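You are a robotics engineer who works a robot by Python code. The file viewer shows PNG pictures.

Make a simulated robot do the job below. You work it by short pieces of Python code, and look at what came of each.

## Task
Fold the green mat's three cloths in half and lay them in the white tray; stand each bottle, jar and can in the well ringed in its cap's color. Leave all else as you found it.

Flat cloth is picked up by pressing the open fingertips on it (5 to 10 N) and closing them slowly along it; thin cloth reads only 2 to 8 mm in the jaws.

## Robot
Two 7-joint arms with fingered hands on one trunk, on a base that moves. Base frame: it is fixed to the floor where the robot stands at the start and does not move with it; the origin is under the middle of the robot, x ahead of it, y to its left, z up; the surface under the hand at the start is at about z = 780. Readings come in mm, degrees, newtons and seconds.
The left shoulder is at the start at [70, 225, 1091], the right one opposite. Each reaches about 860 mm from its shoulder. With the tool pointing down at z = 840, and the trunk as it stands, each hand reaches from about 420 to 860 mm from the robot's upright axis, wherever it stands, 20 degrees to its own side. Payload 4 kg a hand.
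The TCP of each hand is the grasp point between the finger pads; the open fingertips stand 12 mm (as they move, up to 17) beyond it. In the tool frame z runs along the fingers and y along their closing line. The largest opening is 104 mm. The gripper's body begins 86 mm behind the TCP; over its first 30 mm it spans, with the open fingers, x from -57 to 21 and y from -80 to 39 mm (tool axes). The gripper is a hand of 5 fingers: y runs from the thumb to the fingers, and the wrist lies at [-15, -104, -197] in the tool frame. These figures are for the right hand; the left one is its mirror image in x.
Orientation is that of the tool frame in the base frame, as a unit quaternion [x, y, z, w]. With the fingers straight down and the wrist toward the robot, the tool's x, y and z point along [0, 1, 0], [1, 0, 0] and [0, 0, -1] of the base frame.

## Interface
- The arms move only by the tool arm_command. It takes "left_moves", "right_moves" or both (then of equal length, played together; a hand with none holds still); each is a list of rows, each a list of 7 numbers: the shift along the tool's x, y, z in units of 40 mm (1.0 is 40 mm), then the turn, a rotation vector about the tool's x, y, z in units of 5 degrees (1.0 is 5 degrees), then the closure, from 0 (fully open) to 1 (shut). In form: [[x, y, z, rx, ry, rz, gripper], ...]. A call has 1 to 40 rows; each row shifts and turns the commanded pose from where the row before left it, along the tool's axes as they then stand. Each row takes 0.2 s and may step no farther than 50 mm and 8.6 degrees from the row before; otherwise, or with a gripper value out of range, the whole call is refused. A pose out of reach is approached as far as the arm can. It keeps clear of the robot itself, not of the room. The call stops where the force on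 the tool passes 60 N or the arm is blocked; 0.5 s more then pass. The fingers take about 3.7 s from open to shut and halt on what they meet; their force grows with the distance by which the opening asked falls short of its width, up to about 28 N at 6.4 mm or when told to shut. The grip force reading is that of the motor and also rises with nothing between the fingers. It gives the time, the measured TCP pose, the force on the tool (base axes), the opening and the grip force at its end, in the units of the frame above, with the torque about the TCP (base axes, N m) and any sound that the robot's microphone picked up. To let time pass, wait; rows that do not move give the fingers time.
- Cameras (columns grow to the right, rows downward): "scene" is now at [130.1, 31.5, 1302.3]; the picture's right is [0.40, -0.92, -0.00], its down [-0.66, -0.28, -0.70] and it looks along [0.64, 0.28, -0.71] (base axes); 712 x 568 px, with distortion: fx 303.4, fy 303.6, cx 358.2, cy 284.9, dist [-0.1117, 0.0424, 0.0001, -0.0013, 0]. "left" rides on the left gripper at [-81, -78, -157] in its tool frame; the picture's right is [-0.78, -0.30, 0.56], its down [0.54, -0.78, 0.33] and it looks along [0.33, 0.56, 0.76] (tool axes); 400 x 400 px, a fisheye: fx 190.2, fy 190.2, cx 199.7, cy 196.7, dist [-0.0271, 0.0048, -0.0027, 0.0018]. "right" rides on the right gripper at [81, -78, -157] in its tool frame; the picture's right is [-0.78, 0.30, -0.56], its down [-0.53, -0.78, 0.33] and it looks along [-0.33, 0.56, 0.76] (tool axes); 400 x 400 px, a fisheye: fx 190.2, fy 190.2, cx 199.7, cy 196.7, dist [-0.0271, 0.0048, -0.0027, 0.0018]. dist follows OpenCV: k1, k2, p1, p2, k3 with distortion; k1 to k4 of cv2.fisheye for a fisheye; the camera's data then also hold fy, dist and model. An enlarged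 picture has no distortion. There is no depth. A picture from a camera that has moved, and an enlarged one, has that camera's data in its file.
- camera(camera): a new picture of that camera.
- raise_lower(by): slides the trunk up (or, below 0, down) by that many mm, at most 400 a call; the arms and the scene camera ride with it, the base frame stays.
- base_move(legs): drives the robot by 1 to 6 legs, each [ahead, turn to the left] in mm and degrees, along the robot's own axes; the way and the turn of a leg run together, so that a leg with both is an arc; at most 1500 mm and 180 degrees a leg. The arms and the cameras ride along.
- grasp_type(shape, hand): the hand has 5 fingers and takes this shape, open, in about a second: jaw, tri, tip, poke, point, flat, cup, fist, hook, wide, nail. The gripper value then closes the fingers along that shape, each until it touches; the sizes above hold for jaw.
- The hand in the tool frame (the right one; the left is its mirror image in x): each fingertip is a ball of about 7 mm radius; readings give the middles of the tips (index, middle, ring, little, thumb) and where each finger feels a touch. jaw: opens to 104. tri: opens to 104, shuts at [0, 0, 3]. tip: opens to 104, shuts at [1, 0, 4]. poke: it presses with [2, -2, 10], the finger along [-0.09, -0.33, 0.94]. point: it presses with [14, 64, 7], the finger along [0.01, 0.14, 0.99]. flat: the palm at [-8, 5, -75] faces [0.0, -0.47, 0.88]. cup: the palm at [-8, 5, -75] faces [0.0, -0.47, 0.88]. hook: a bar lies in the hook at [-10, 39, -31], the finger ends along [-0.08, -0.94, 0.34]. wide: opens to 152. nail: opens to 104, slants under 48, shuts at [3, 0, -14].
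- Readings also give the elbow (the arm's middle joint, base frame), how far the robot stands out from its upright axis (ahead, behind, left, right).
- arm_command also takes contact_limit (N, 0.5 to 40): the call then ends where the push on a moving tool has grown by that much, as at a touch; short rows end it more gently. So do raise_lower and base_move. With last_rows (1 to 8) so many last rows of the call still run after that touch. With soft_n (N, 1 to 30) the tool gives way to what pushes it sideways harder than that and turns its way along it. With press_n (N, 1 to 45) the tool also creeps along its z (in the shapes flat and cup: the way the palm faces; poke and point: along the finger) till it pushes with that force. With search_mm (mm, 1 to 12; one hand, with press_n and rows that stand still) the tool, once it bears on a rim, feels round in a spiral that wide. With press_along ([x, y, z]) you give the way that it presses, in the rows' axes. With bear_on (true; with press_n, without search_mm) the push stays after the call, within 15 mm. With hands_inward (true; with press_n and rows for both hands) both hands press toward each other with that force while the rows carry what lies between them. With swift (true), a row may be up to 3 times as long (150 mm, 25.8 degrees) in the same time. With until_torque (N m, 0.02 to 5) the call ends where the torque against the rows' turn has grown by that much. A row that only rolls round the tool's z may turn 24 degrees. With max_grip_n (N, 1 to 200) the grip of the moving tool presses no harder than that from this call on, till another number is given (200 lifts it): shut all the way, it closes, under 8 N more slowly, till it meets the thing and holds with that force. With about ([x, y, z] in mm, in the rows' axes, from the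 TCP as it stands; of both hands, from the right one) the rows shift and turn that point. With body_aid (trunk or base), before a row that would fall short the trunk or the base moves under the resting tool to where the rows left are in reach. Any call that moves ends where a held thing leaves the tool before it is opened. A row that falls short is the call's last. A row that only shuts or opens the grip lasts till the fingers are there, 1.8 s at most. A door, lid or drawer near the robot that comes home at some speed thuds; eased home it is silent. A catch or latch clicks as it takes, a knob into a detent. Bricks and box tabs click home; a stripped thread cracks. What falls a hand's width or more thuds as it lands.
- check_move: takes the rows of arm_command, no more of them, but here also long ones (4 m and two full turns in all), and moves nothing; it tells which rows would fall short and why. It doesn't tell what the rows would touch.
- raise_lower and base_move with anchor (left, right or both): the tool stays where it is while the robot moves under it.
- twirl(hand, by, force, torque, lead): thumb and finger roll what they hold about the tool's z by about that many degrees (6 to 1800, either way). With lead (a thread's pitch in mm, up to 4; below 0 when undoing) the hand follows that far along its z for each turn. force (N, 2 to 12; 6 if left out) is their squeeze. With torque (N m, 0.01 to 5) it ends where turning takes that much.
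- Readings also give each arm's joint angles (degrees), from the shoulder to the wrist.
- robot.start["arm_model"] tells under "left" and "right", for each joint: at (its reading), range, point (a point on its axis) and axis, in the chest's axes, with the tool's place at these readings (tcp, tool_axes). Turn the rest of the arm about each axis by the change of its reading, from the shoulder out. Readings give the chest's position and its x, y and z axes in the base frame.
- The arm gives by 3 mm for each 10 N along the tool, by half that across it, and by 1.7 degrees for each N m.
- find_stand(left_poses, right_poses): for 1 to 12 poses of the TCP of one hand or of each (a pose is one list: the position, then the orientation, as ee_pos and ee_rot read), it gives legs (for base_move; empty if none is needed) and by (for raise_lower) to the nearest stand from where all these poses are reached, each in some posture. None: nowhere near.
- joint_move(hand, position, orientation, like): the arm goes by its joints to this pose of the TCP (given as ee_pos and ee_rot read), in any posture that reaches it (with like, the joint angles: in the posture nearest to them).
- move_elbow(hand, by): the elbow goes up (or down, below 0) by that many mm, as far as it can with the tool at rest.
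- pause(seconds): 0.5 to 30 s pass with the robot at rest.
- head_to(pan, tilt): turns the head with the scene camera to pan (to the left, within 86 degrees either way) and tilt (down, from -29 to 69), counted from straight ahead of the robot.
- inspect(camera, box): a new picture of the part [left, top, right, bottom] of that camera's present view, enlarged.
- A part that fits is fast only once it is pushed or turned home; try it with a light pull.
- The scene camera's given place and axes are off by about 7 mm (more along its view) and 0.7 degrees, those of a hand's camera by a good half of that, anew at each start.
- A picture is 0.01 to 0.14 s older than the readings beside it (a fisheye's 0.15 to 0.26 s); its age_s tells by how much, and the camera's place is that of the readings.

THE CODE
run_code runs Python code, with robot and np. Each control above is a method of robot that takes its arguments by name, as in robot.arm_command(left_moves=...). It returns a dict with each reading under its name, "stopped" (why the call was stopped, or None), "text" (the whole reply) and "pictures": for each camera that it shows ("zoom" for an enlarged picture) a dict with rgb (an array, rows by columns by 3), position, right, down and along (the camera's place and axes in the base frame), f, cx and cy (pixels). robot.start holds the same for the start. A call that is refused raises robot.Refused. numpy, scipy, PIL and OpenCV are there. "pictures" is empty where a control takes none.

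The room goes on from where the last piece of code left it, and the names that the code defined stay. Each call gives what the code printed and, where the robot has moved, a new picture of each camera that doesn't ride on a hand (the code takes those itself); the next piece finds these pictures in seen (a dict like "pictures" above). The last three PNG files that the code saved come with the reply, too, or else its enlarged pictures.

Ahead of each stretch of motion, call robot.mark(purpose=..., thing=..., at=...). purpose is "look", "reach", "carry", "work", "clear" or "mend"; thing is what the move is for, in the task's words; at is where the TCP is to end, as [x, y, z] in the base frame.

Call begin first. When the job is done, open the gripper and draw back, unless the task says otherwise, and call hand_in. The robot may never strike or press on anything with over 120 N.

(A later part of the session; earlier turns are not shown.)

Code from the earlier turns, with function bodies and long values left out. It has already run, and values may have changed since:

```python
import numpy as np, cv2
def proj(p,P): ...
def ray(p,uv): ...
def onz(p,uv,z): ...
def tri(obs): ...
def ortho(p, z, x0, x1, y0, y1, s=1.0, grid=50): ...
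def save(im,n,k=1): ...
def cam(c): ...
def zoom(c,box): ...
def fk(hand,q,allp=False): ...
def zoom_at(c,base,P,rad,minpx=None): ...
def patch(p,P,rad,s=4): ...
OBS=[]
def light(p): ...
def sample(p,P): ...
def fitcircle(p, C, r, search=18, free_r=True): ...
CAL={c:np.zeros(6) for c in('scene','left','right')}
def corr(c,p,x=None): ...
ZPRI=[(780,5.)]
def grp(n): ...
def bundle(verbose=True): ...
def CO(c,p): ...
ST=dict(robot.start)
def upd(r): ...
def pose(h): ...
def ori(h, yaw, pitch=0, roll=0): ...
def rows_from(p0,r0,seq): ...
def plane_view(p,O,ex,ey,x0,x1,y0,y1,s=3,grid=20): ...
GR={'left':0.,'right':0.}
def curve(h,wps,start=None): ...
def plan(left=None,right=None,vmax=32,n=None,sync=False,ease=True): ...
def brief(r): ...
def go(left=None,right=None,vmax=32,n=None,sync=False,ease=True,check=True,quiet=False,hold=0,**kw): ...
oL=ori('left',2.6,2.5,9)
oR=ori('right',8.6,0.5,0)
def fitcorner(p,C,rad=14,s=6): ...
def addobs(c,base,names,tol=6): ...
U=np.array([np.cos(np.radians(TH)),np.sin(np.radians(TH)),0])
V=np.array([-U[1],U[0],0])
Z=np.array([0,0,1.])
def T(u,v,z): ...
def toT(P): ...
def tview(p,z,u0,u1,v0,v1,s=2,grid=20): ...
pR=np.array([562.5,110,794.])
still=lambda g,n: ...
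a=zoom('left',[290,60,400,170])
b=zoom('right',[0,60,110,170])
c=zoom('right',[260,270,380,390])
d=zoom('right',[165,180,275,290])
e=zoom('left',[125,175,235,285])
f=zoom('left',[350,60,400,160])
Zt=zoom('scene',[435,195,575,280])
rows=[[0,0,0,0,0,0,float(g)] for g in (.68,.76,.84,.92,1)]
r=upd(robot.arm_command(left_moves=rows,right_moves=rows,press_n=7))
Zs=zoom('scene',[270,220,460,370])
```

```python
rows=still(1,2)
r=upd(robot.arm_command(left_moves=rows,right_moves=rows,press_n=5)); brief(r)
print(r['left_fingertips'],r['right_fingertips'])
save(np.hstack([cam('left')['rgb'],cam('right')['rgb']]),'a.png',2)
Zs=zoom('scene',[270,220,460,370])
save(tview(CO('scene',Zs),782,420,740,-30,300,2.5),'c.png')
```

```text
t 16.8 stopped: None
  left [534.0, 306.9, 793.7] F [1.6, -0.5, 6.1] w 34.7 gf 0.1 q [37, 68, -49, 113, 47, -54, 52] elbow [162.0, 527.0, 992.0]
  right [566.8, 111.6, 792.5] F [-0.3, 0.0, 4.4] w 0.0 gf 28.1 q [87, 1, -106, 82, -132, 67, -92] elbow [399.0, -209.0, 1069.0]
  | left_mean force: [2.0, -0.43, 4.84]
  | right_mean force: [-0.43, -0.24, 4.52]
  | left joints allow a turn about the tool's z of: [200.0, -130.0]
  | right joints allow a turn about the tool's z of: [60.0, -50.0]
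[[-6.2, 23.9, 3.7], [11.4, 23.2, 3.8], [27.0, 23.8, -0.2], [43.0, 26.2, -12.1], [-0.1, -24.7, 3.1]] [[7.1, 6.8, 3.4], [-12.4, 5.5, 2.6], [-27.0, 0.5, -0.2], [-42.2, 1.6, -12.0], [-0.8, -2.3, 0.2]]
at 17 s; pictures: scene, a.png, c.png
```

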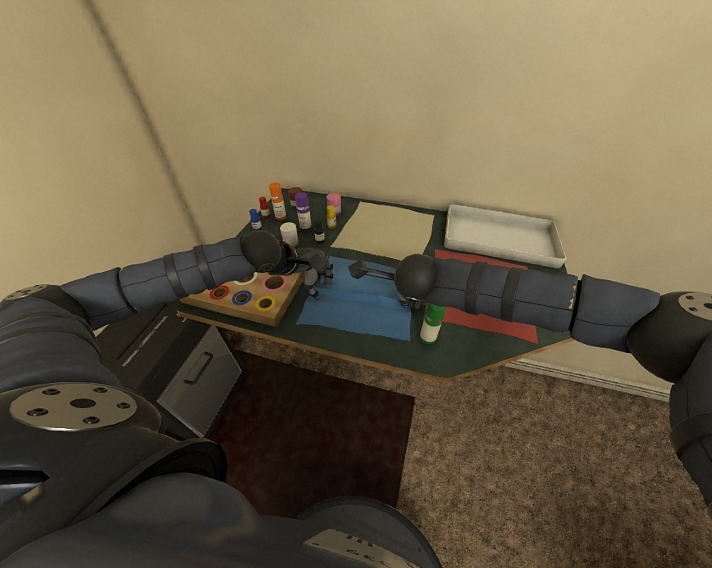

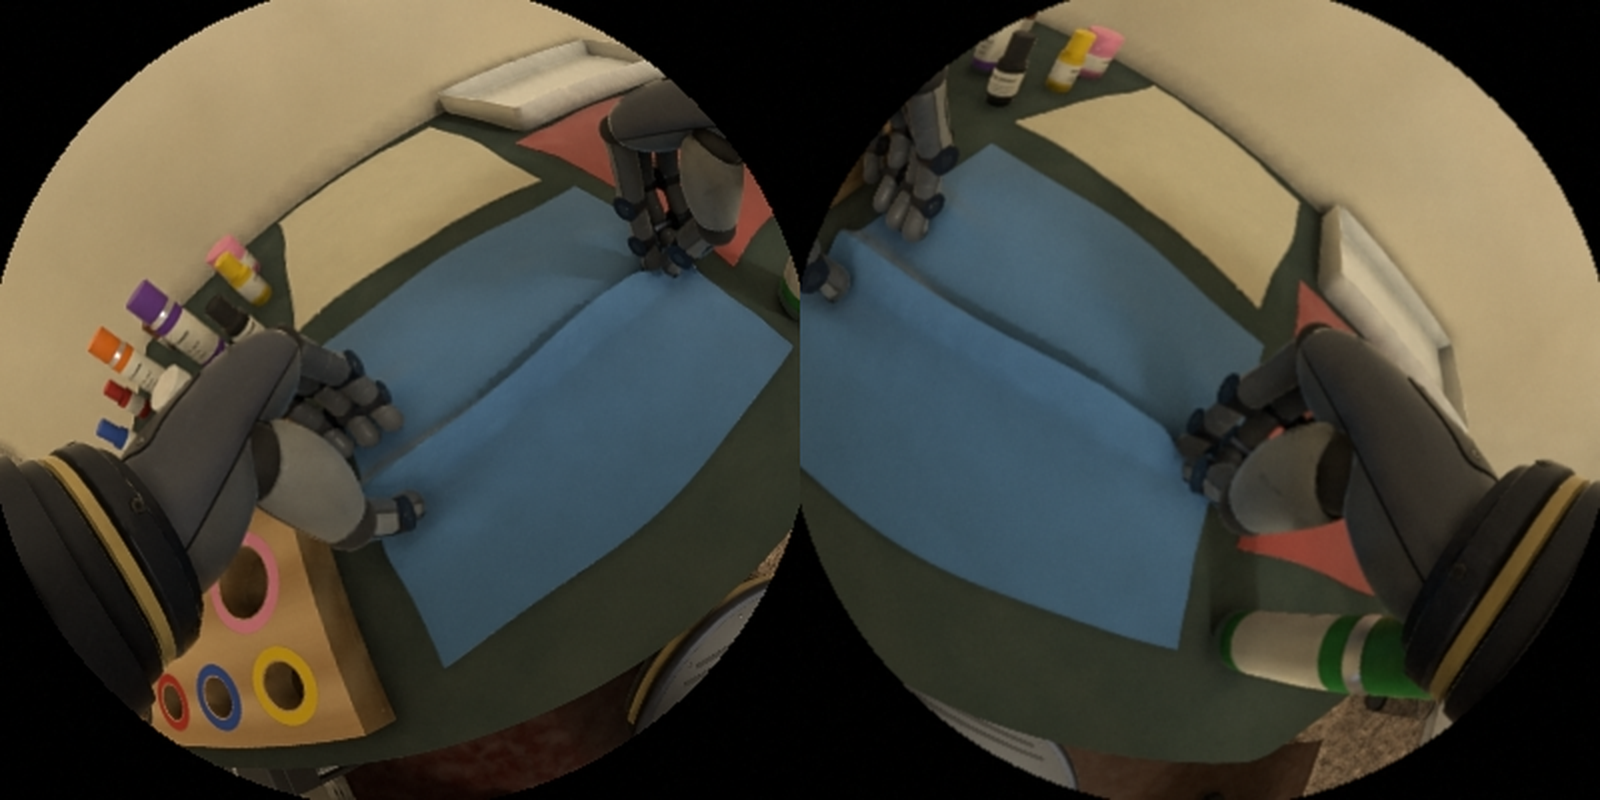

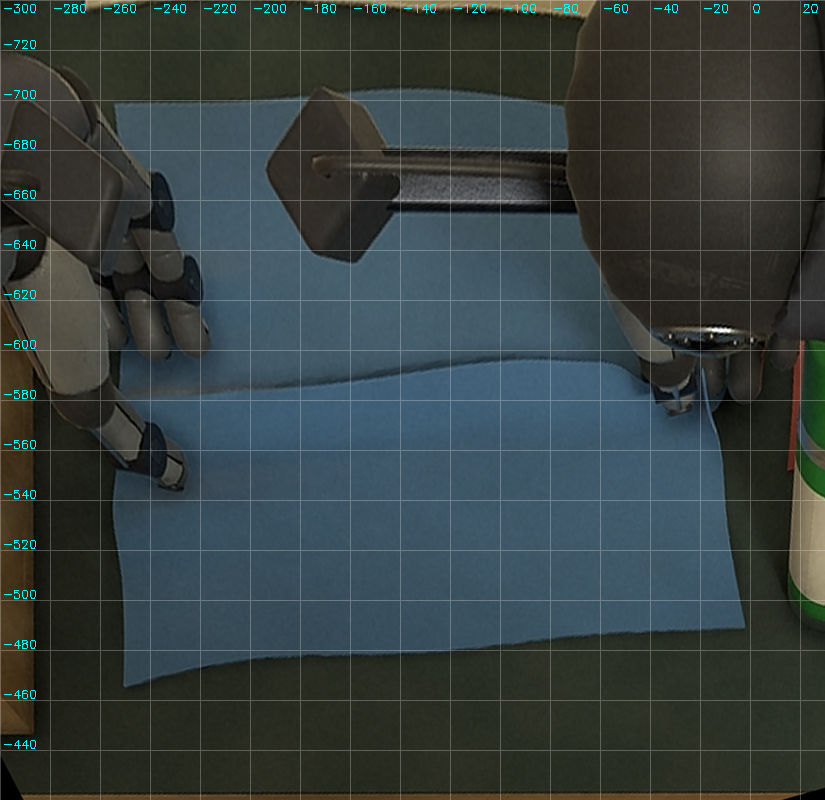

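```python
robot.mark(purpose='mend',thing='blue cloth',at=ST['left_ee_pos'])
r=upd(robot.arm_command(left_moves=still(.60,1)+still(1,1))); brief(r)
print(r['left_fingertips'],r['right_fingertips'])
save(np.hstack([cam('left')['rgb'],cam('right')['rgb']]),'a.png',2)
Zs=zoom('scene',[270,220,460,370])
save(tview(CO('scene',Zs),782,420,740,-30,300,2.5),'c.png')
```

```text
t 20.4 stopped: None
  left [534.0, 306.6, 795.7] F [-2.6, -0.4, 1.0] w 0.0 gf 28.3 q [37, 68, -48, 113, 47, -54, 51] elbow [162.0, 527.0, 993.0]
  right [566.8, 111.8, 792.5] F [-0.2, -0.7, 4.4] w 0.0 gf 28.0 q [87, 1, -106, 82, -132, 67, -92] elbow [399.0, -209.0, 1069.0]
  | left_mean force: [-0.56, -0.5, 0.21]
  | right_mean force: [-0.66, -0.75, 4.88]
  | left joints allow a turn about the tool's z of: [200.0, -130.0]
[[-6.9, 6.6, 4.9], [11.7, -1.3, 3.9], [28.0, -0.8, -1.1], [43.5, 1.9, -12.1], [-2.2, -6.0, 4.7]] [[7.1, 6.8, 3.4], [-12.4, 5.5, 2.6], [-27.0, 0.5, -0.2], [-42.2, 1.6, -12.0], [-0.8, -2.3, 0.2]]
at 21 s; pictures: scene, a.png, c.png
```

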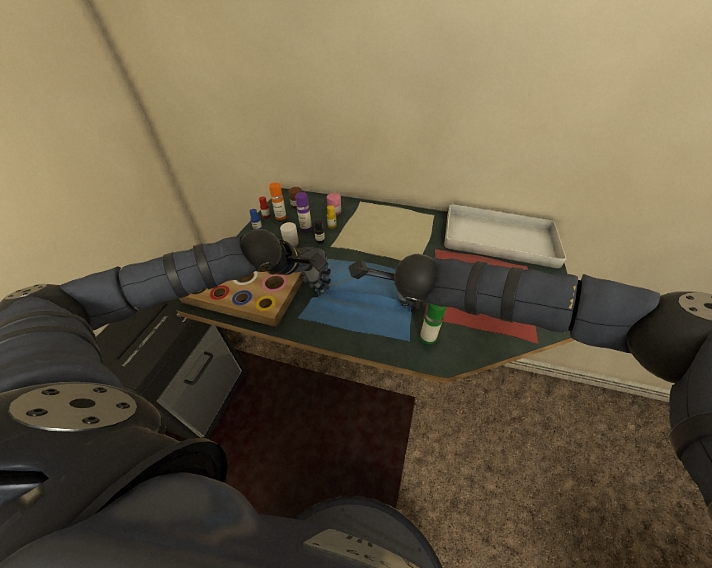

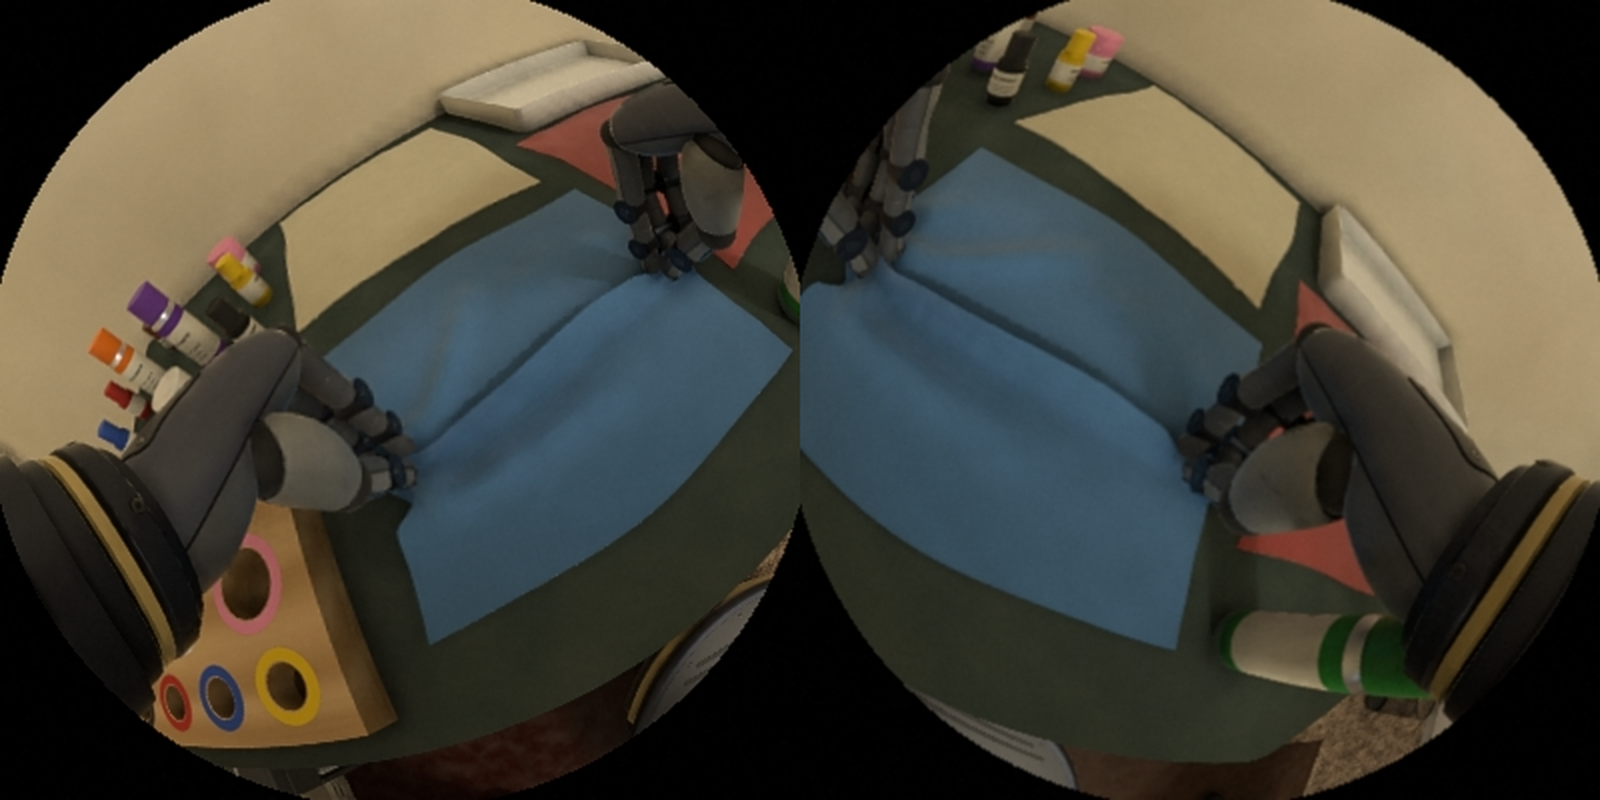

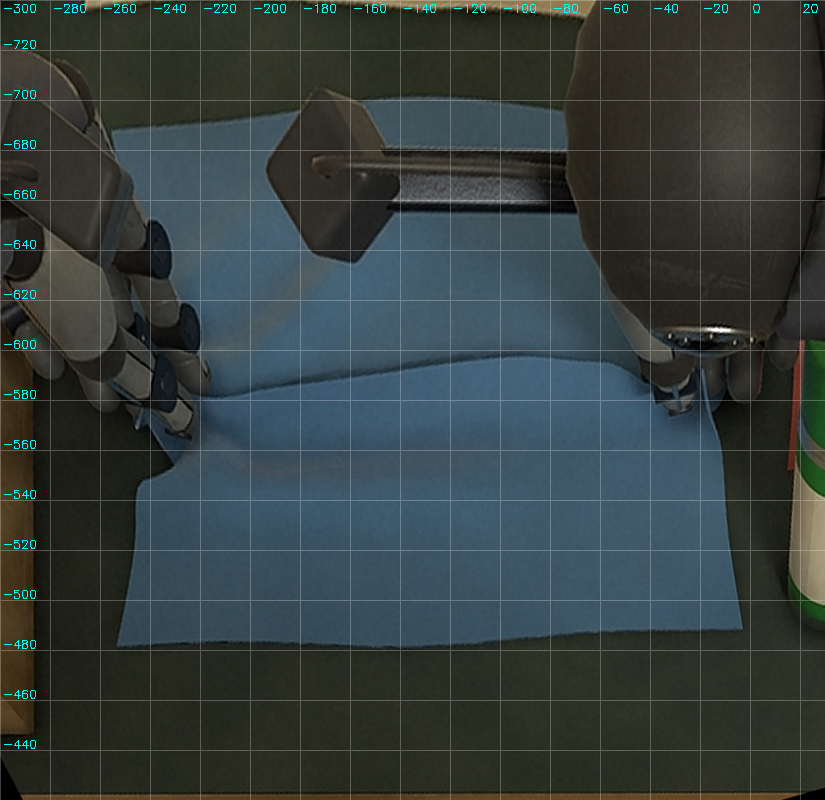

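```python
pl,ol=pose('left');pr,orr=pose('right')
robot.mark(purpose='work',thing='blue cloth',at=(pr+[0,0,150]).tolist())
r=go(left=[(pl+[0,0,147],oL,1)],right=[(pr+[0,0,150],oR,1)],vmax=14)
save(np.hstack([cam('left')['rgb'],cam('right')['rgb']]),'a.png',2)
Zs=zoom('scene',[260,180,480,370]); save(Zs,'b.png',1.5)
```

```text
t 24.3 stopped: None
  left [533.4, 307.4, 935.6] F [-0.3, -0.9, -0.7] w 0.0 gf 28.3 q [52, 70, -40, 117, 64, -73, 46] elbow [179.0, 530.0, 1027.0]
  right [567.3, 111.3, 938.6] F [-0.7, -1.4, -1.3] w 0.0 gf 27.7 q [100, 2, -96, 84, -116, 76, -102] elbow [395.0, -217.0, 1150.0]
  | left joints allow a turn about the tool's z of: [200.0, -150.0]
  | right joints allow a turn about the tool's z of: [60.0, -50.0]
at 25 s; pictures: scene, a.png, b.png
```

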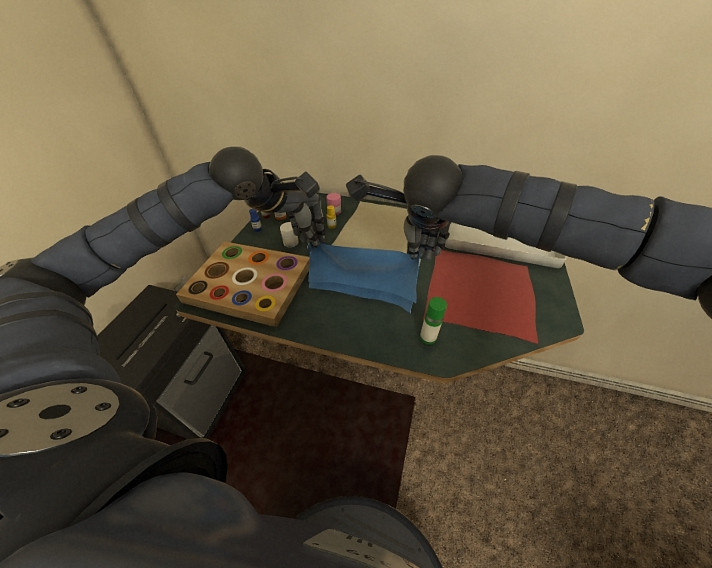

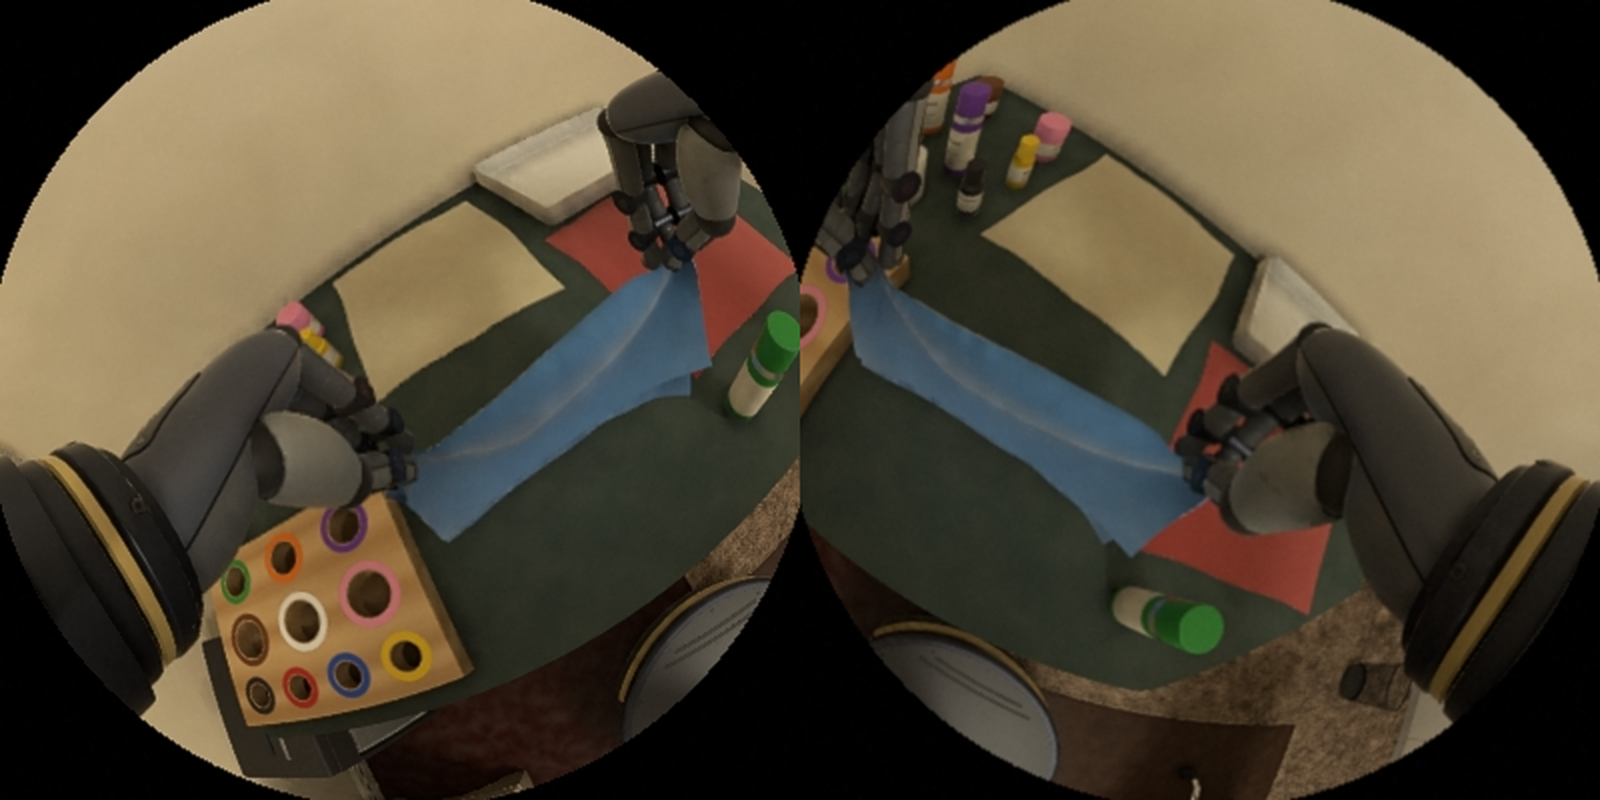

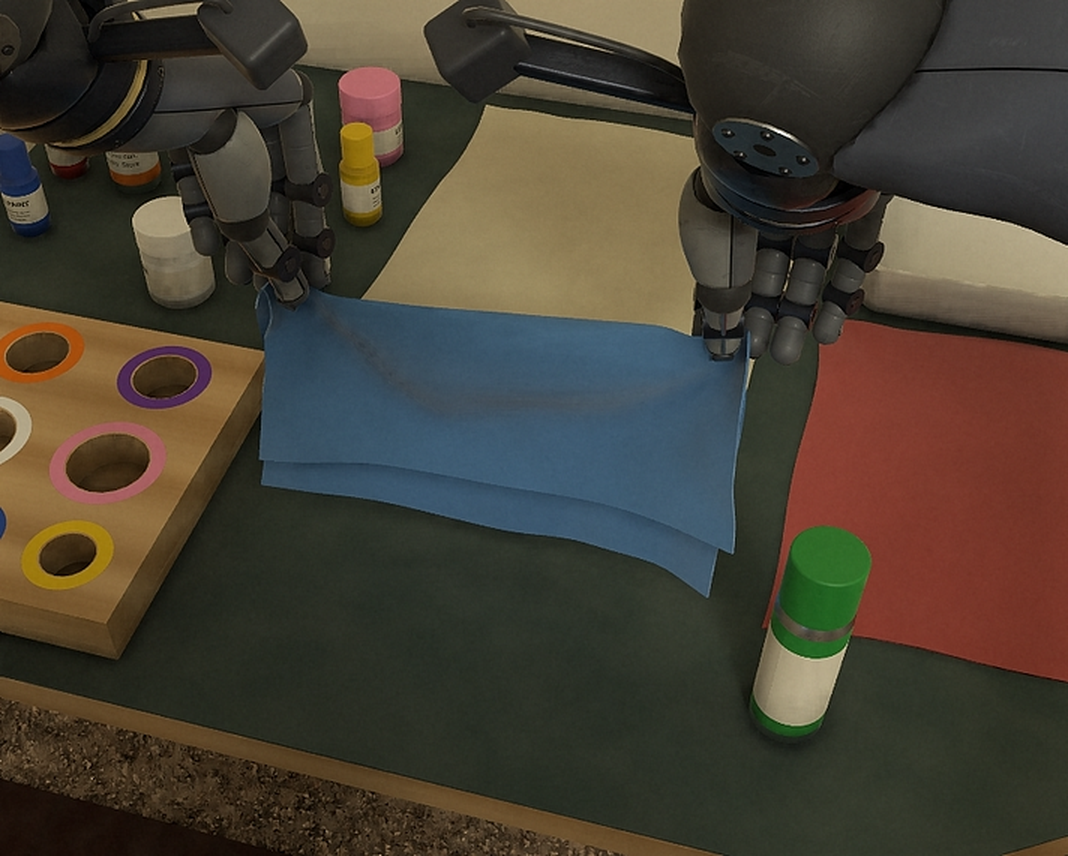

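```python
L2=cam('left');R2=cam('right')
s=CO('scene',Zs);l=CO('left',L2);rr=CO('right',R2)
def px(u,k): return (np.array(u,float)+.5)/k-.5
for n,ob in dict(nearR=[(s,px((735,553),1.5)),(l,px((711,365),2)),(rr,px((331,556),2))],farR=[(s,px((708,597),1.5)),(l,px((689,395),2)),(rr,px((306,544),2))],nearL=[(s,px((260,460),1.5)),(l,px((448,542),2)),(rr,px((62,363),2))]).items():
    X,e=tri(ob); print(n,toT(X).round(1),e)
print(toT(pose('left')[0]),toT(pose('right')[0]))
save(plane_view(s,575*U,-V,-Z,-300,40,-980,-770,3),'a.png')
a=zoom('left',[280,100,390,220]); b=zoom('right',[0,110,110,220])
save(np.hstack([a['rgb'],b['rgb']]),'b.png',1.6)
```

```text
nearR [536.3   6.4 849.4] [0.9, 0.5, 0.7]
farR [541.5  14.3 807.2] [1.2, 2.8, 1.7]
nearL [550.5 246.  828.2] [2.9, 1.6, 3.9]
[572.18815208 227.18062995 935.6       ] [577.42482531  28.2409475  938.6       ]
at 25 s; pictures: a.png, b.png
```

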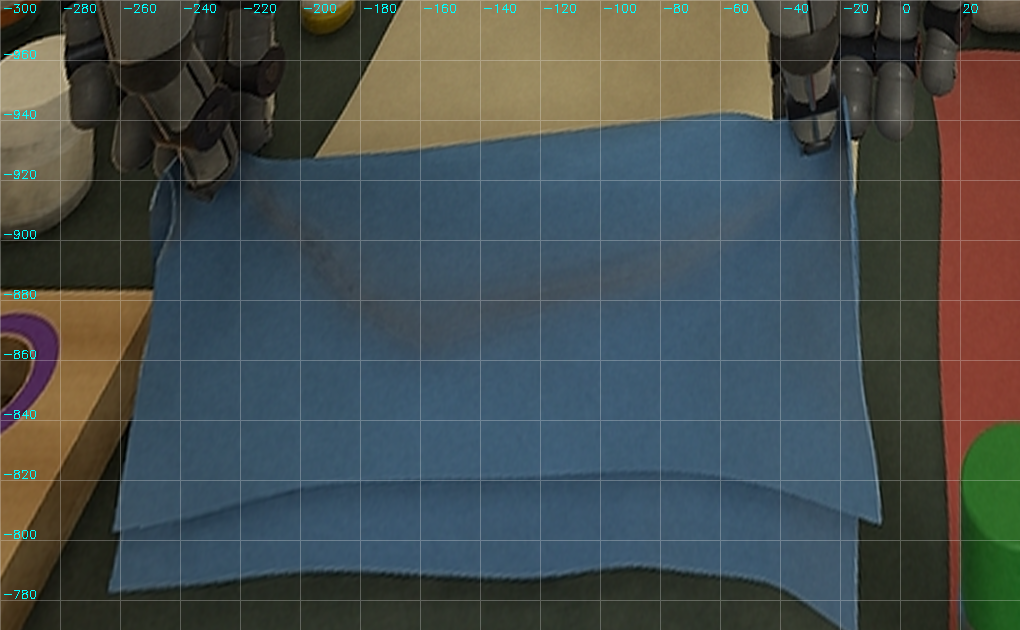

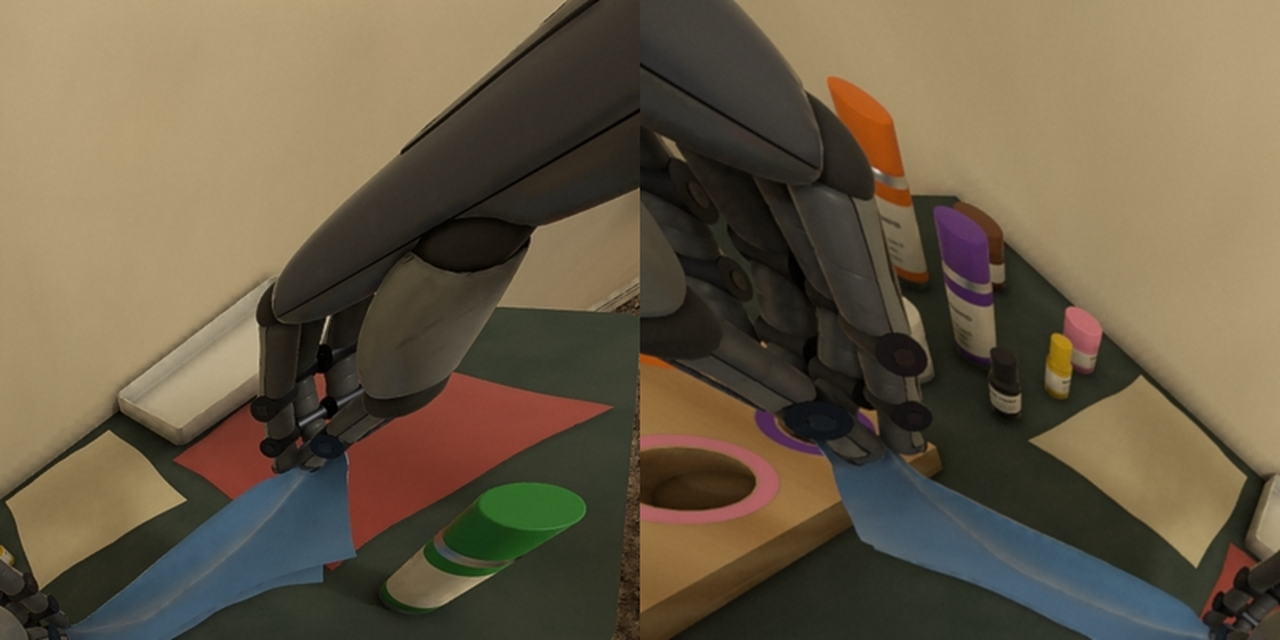

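```python
robot.mark(purpose='carry',thing='blue cloth',at=T(850,-297,960).tolist())
r=upd(robot.base_move(legs=[[225,0]])); brief(r); print(r['robot x, y, heading'],r['chest position'],r['stands out'])
oL=ori('left',3.0,2.5,9); oR=ori('right',8.3,0.5,0)
mv,q=plan(left=[(T(810,100,958),oL,1),(T(860,-99,960),oL,1)],right=[(T(815,-99,961),oR,1),(T(865,-298,963),oR,1)],vmax=28,sync=True)
print(toT(pose('left')[0]),toT(pose('right')[0]))
print(robot.check_move(**mv)['text'])
save(np.hstack([cam('left')['rgb'],cam('right')['rgb']]),'a.png',2)
```

```text
t 27.5 stopped: None
  left [757.2, 308.6, 937.7] F [0.1, 0.0, -1.5] w 0.0 gf 27.4 q [51, 71, -40, 115, 66, -71, 44] elbow [395.0, 535.0, 1030.0]
  right [790.7, 112.8, 939.5] F [1.4, -3.4, -1.7] w 0.0 gf 27.8 q [101, 0, -96, 81, -115, 77, -102] elbow [621.0, -201.0, 1151.0]
[226.5, 0.3, 0.4] [225.6, -18.8, 1093.7] [610.0, 270.0, 590.0, 310.0]
[793.81725111 196.06114311 937.7       ] [798.70142089  -2.52393912 939.5       ]
every row is in reach
left fingertips at the last pose, as now bent (base frame): [[875.0, 20.0, 957.0], [863.0, 38.0, 956.0], [864.0, 55.0, 956.0], [866.0, 72.0, 966.0], [862.0, 25.0, 957.0]]
right fingertips at the last pose, as now bent (base frame): [[906.0, -161.0, 958.0], [907.0, -181.0, 960.0], [904.0, -196.0, 963.0], [908.0, -210.0, 975.0], [899.0, -169.0, 963.0]]
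at 28 s; pictures: scene, a.png
```

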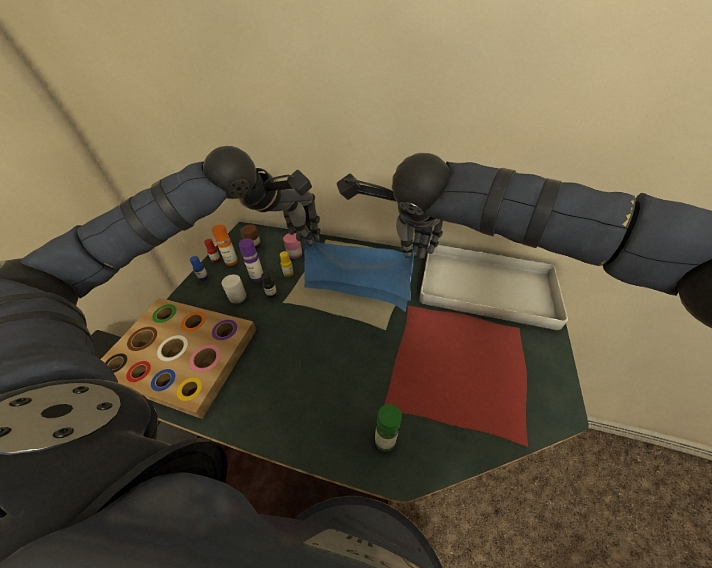

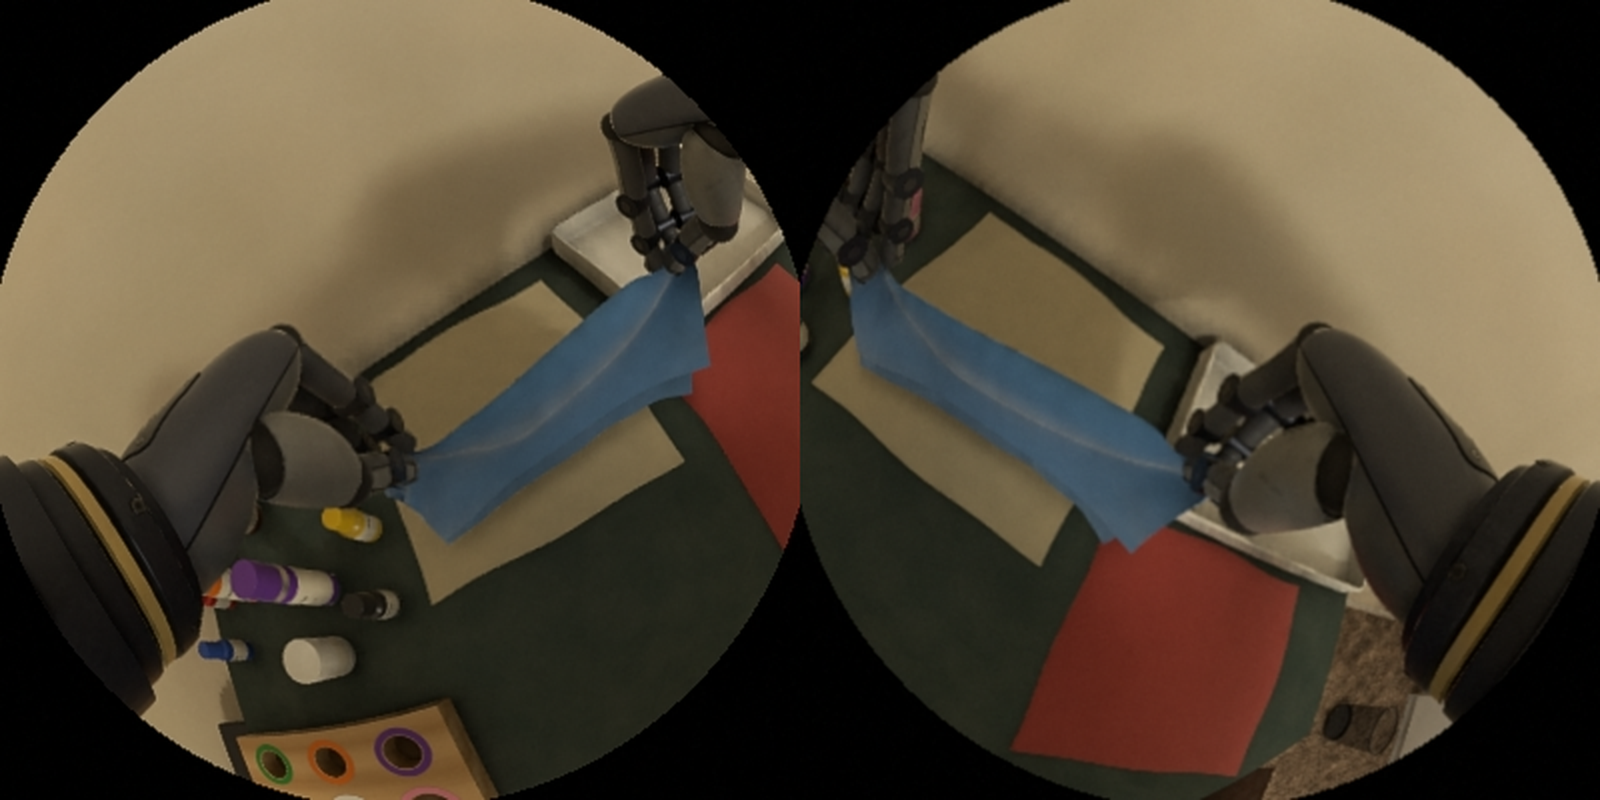

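```python
print(ST['chest axes'])
S3=cam('scene');L3=cam('left');R3=cam('right')
n0=len(OBS)
addobs('scene',S3,['r_nl','r_nr','r_fr','g_nl','g_nr']+['w_'+k for k in('green','orange','purple','white','pink','yellow','blue','brown')],tol=12)
addobs('left',L3,['g_nl','g_nr','g_fr','w_purple','w_orange','w_green'],tol=12)
addobs('right',R3,['g_nl','g_nr','g_fr','g_fl','r_nl','r_nr','r_fr'],tol=12)
```

```text
[[1.0, 0.0031, 0.0003], [-0.0031, 0.9998, 0.0175], [-0.0003, -0.0175, 0.9998]]
scene r_nl fail OpenCV(4.12.0) /io/opencv/modules/imgproc/src/linefit.cpp:50: error: (-215:Assertion failed) count > 0 in function 'fitLine2D_wods'

scene r_nr [-0.2 -0.4] 0 1 True
scene r_fr [-2.   1.1] 0 1 True
scene g_nl [-0.  -0.1] 0 1 True
scene g_nr [-0.1 -0.2] 0 1 True
scene w_green [ 0.1 -0.1] 26.61 1.0 True
scene w_orange [ 0.2 -0.3] 26.57 1.0 True
scene w_purple [ 0.2 -0.3] 26.56 1.0 True
scene w_white [ 0.2 -0.3] 30.54 1.0 True
scene w_pink [ 0.1 -0.1] 30.49 1.0 True
scene w_yellow [ 0.1 -0.2] 22.51 1.0 True
scene w_blue [ 0.1 -0.3] 22.56 1.0 True
scene w_brown [ 0.2 -0.2] 30.56 1.0 True
left g_nl [ 0.2 -0.1] 0 1 True
left g_nr [ 0.5 -0.3] 0 1 True
left g_fr [ 0.5 -0.5] 0 1 True
left w_purple [-0.2 -0.1] 26.62 1.0 True
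left w_orange [0.  0.5] 26.64 0.97 True
left w_green [-0.3  0.8] 26.61 0.96 True
right g_nl [ 0.  -0.1] 0 1 True
right g_nr [ 0.4 -0.6] 0 1 True
right g_fr [ 0.8 -0.6] 0 1 True
right g_fl [-0.6 -0.2] 0 1 True
right r_nl [-0.7 -0.6] 0 1 True
right r_nr [-0.5 -2.1] 0 1 True
right r_fr [-1.7  0.2] 0 1 True
at 29 s; pictures: 210_zoom.png, 211_zoom.png, 212_zoom.png
```

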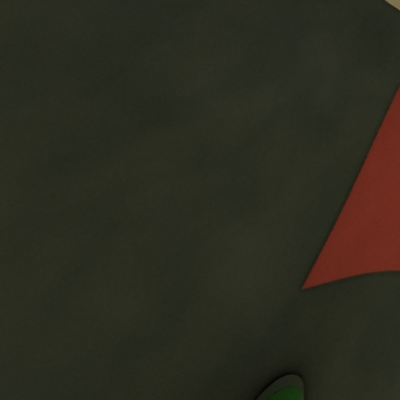

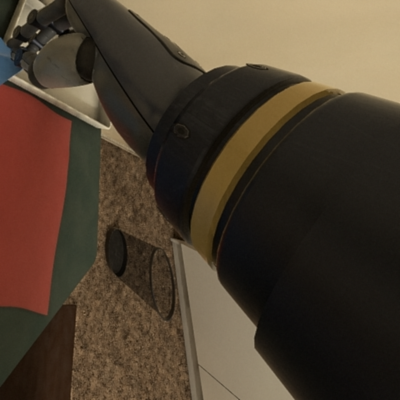

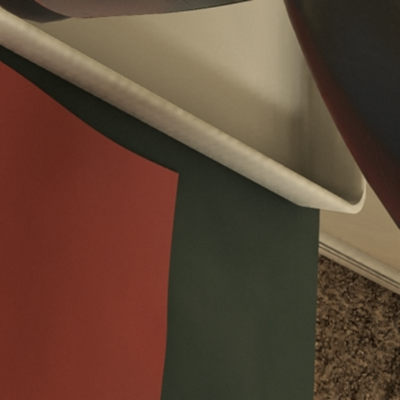

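```python
ZPRI[:]=[(780.3,1.)]
PT=bundle(False); print(CAL, PT['w_white'],PT['g_nl'])
robot.mark(purpose='carry',thing='blue cloth',at=T(875,-298,935).tolist())
r=go(left=[(T(812,130,960),oL,1),(T(862,-70,962),oL,1),(T(870,-99,935),oL,1)],right=[(T(817,-69,963),oR,1),(T(867,-269,965),oR,1),(T(875,-298,935),oR,1)],vmax=28,sync=True)
def look(box=[400,190,620,366],k=1.5):
    global LL,RRi,ZS
    LL=cam('left');RRi=cam('right'); save(np.hstack([LL['rgb'],RRi['rgb']]),'a.png',2)
    ZS=zoom('scene',box); save(ZS,'b.png',k)
look()
```

```text
{'scene': array([ -0.9860262 ,  -1.46368134, -15.11929993,  -0.62288777,  -0.55972168,  -0.58073404]), 'left': array([ 3.83069089,  1.47932861, -4.92332896,  0.43970346,  0.0984026 , -0.16053542]), 'right': array([-0.99473226, -1.73411493,  5.77187234, -0.04324392, -0.12636938, -0.18672996])} [479.12177784 488.70175776 810.29322387] [690.75416839 369.01864431 781.34221279]
t 33.0 stopped: None
  left [875.5, 28.8, 935.4] F [-0.4, 0.4, -0.1] w 0.0 gf 28.4 q [71, 20, -57, 89, 40, -86, 60] elbow [597.0, 324.0, 999.0]
  right [910.2, -166.9, 935.8] F [0.8, -0.7, -1.4] w 0.0 gf 27.6 q [98, 34, -95, 80, -109, 63, -136] elbow [581.0, -390.0, 1128.0]
  | left joints allow a turn about the tool's z of: [120.0, -100.0]
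  | right joints allow a turn about the tool's z of: [110.0, -20.0]
at 33 s; pictures: scene, a.png, b.png
```

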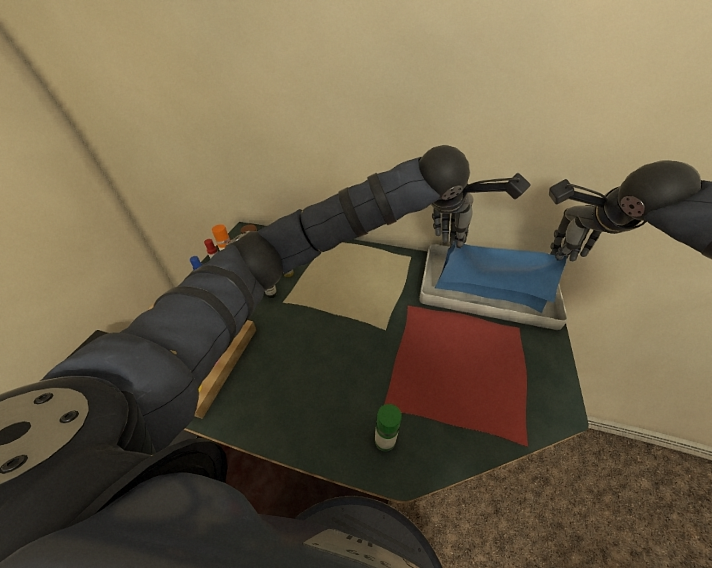

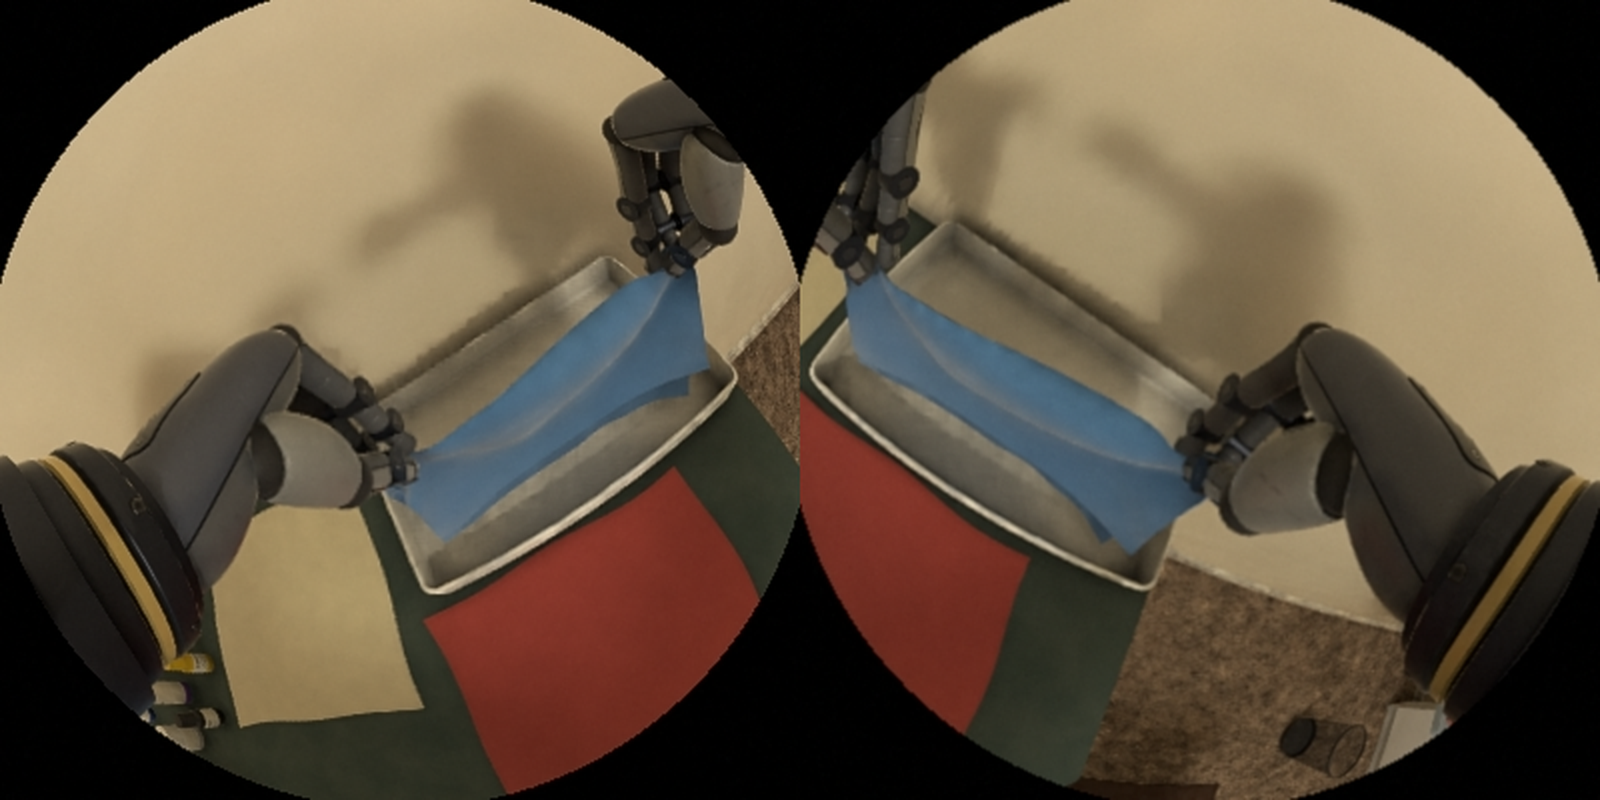

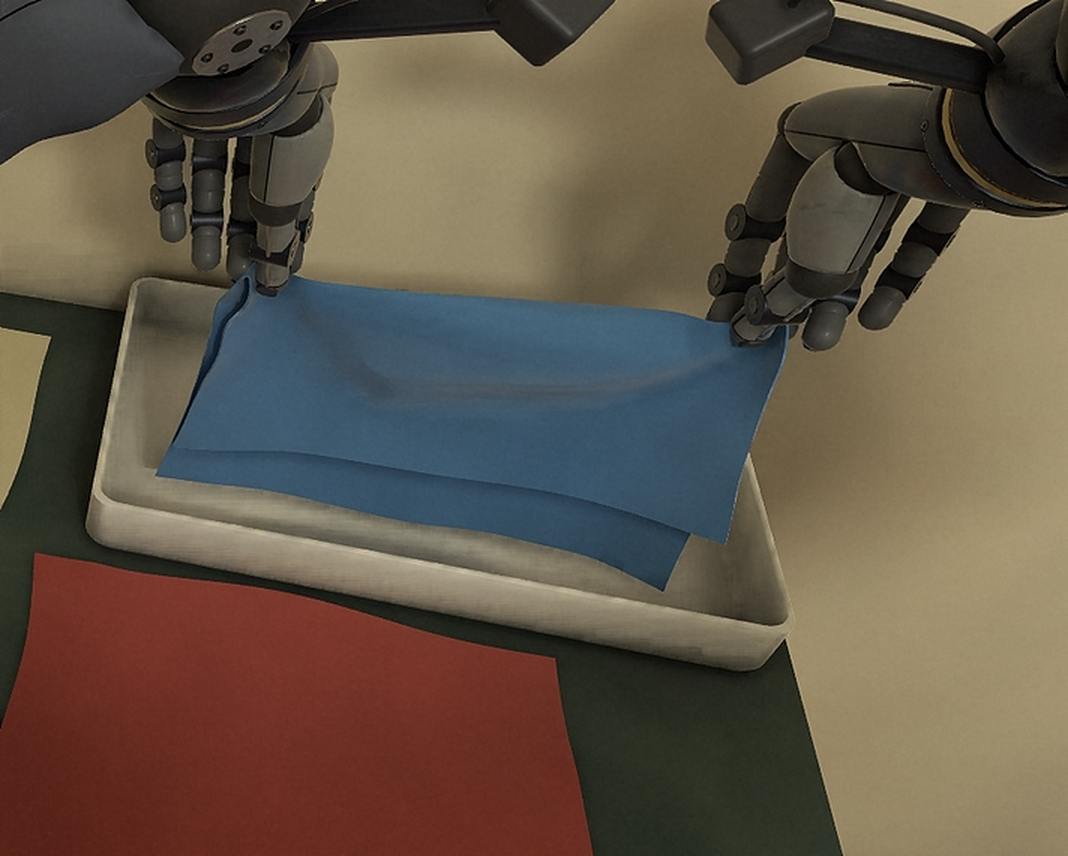

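```python
robot.mark(purpose='carry',thing='blue cloth',at=T(877,-298,882).tolist())
r=go(left=[(T(872,-99,890),oL,1)],right=[(T(877,-298,882),oR,1)],vmax=9,sync=True)
look()
def hz(c,base,P,rad): return CO(c,zoom_at(c,CO(c,base),P,rad))
def tops(z=786,u0=800,u1=1010,rad=100):
    a=hz('left',LL,T(880,-170,790),rad); b=hz('right',RRi,T(880,-230,790),rad)
    save(np.vstack([tview(p,z,u0,u1,-370,-30,2.5) for p in (a,b)]),'c.png'); return a,b
a,b=tops(u1=940)
```

```text
t 35.5 stopped: None
  left [877.3, 28.0, 890.8] F [0.1, 0.1, -0.1] w 0.0 gf 28.1 q [67, 21, -60, 88, 37, -81, 61] elbow [589.0, 327.0, 980.0]
  right [911.3, -168.8, 881.4] F [-0.5, -1.0, -1.0] w 0.0 gf 28.3 q [93, 34, -97, 81, -114, 58, -133] elbow [582.0, -391.0, 1103.0]
  | left joints allow a turn about the tool's z of: [120.0, -100.0]
  | right joints allow a turn about the tool's z of: [110.0, -20.0]
at 36 s; pictures: scene, a.png, b.png, c.png
```

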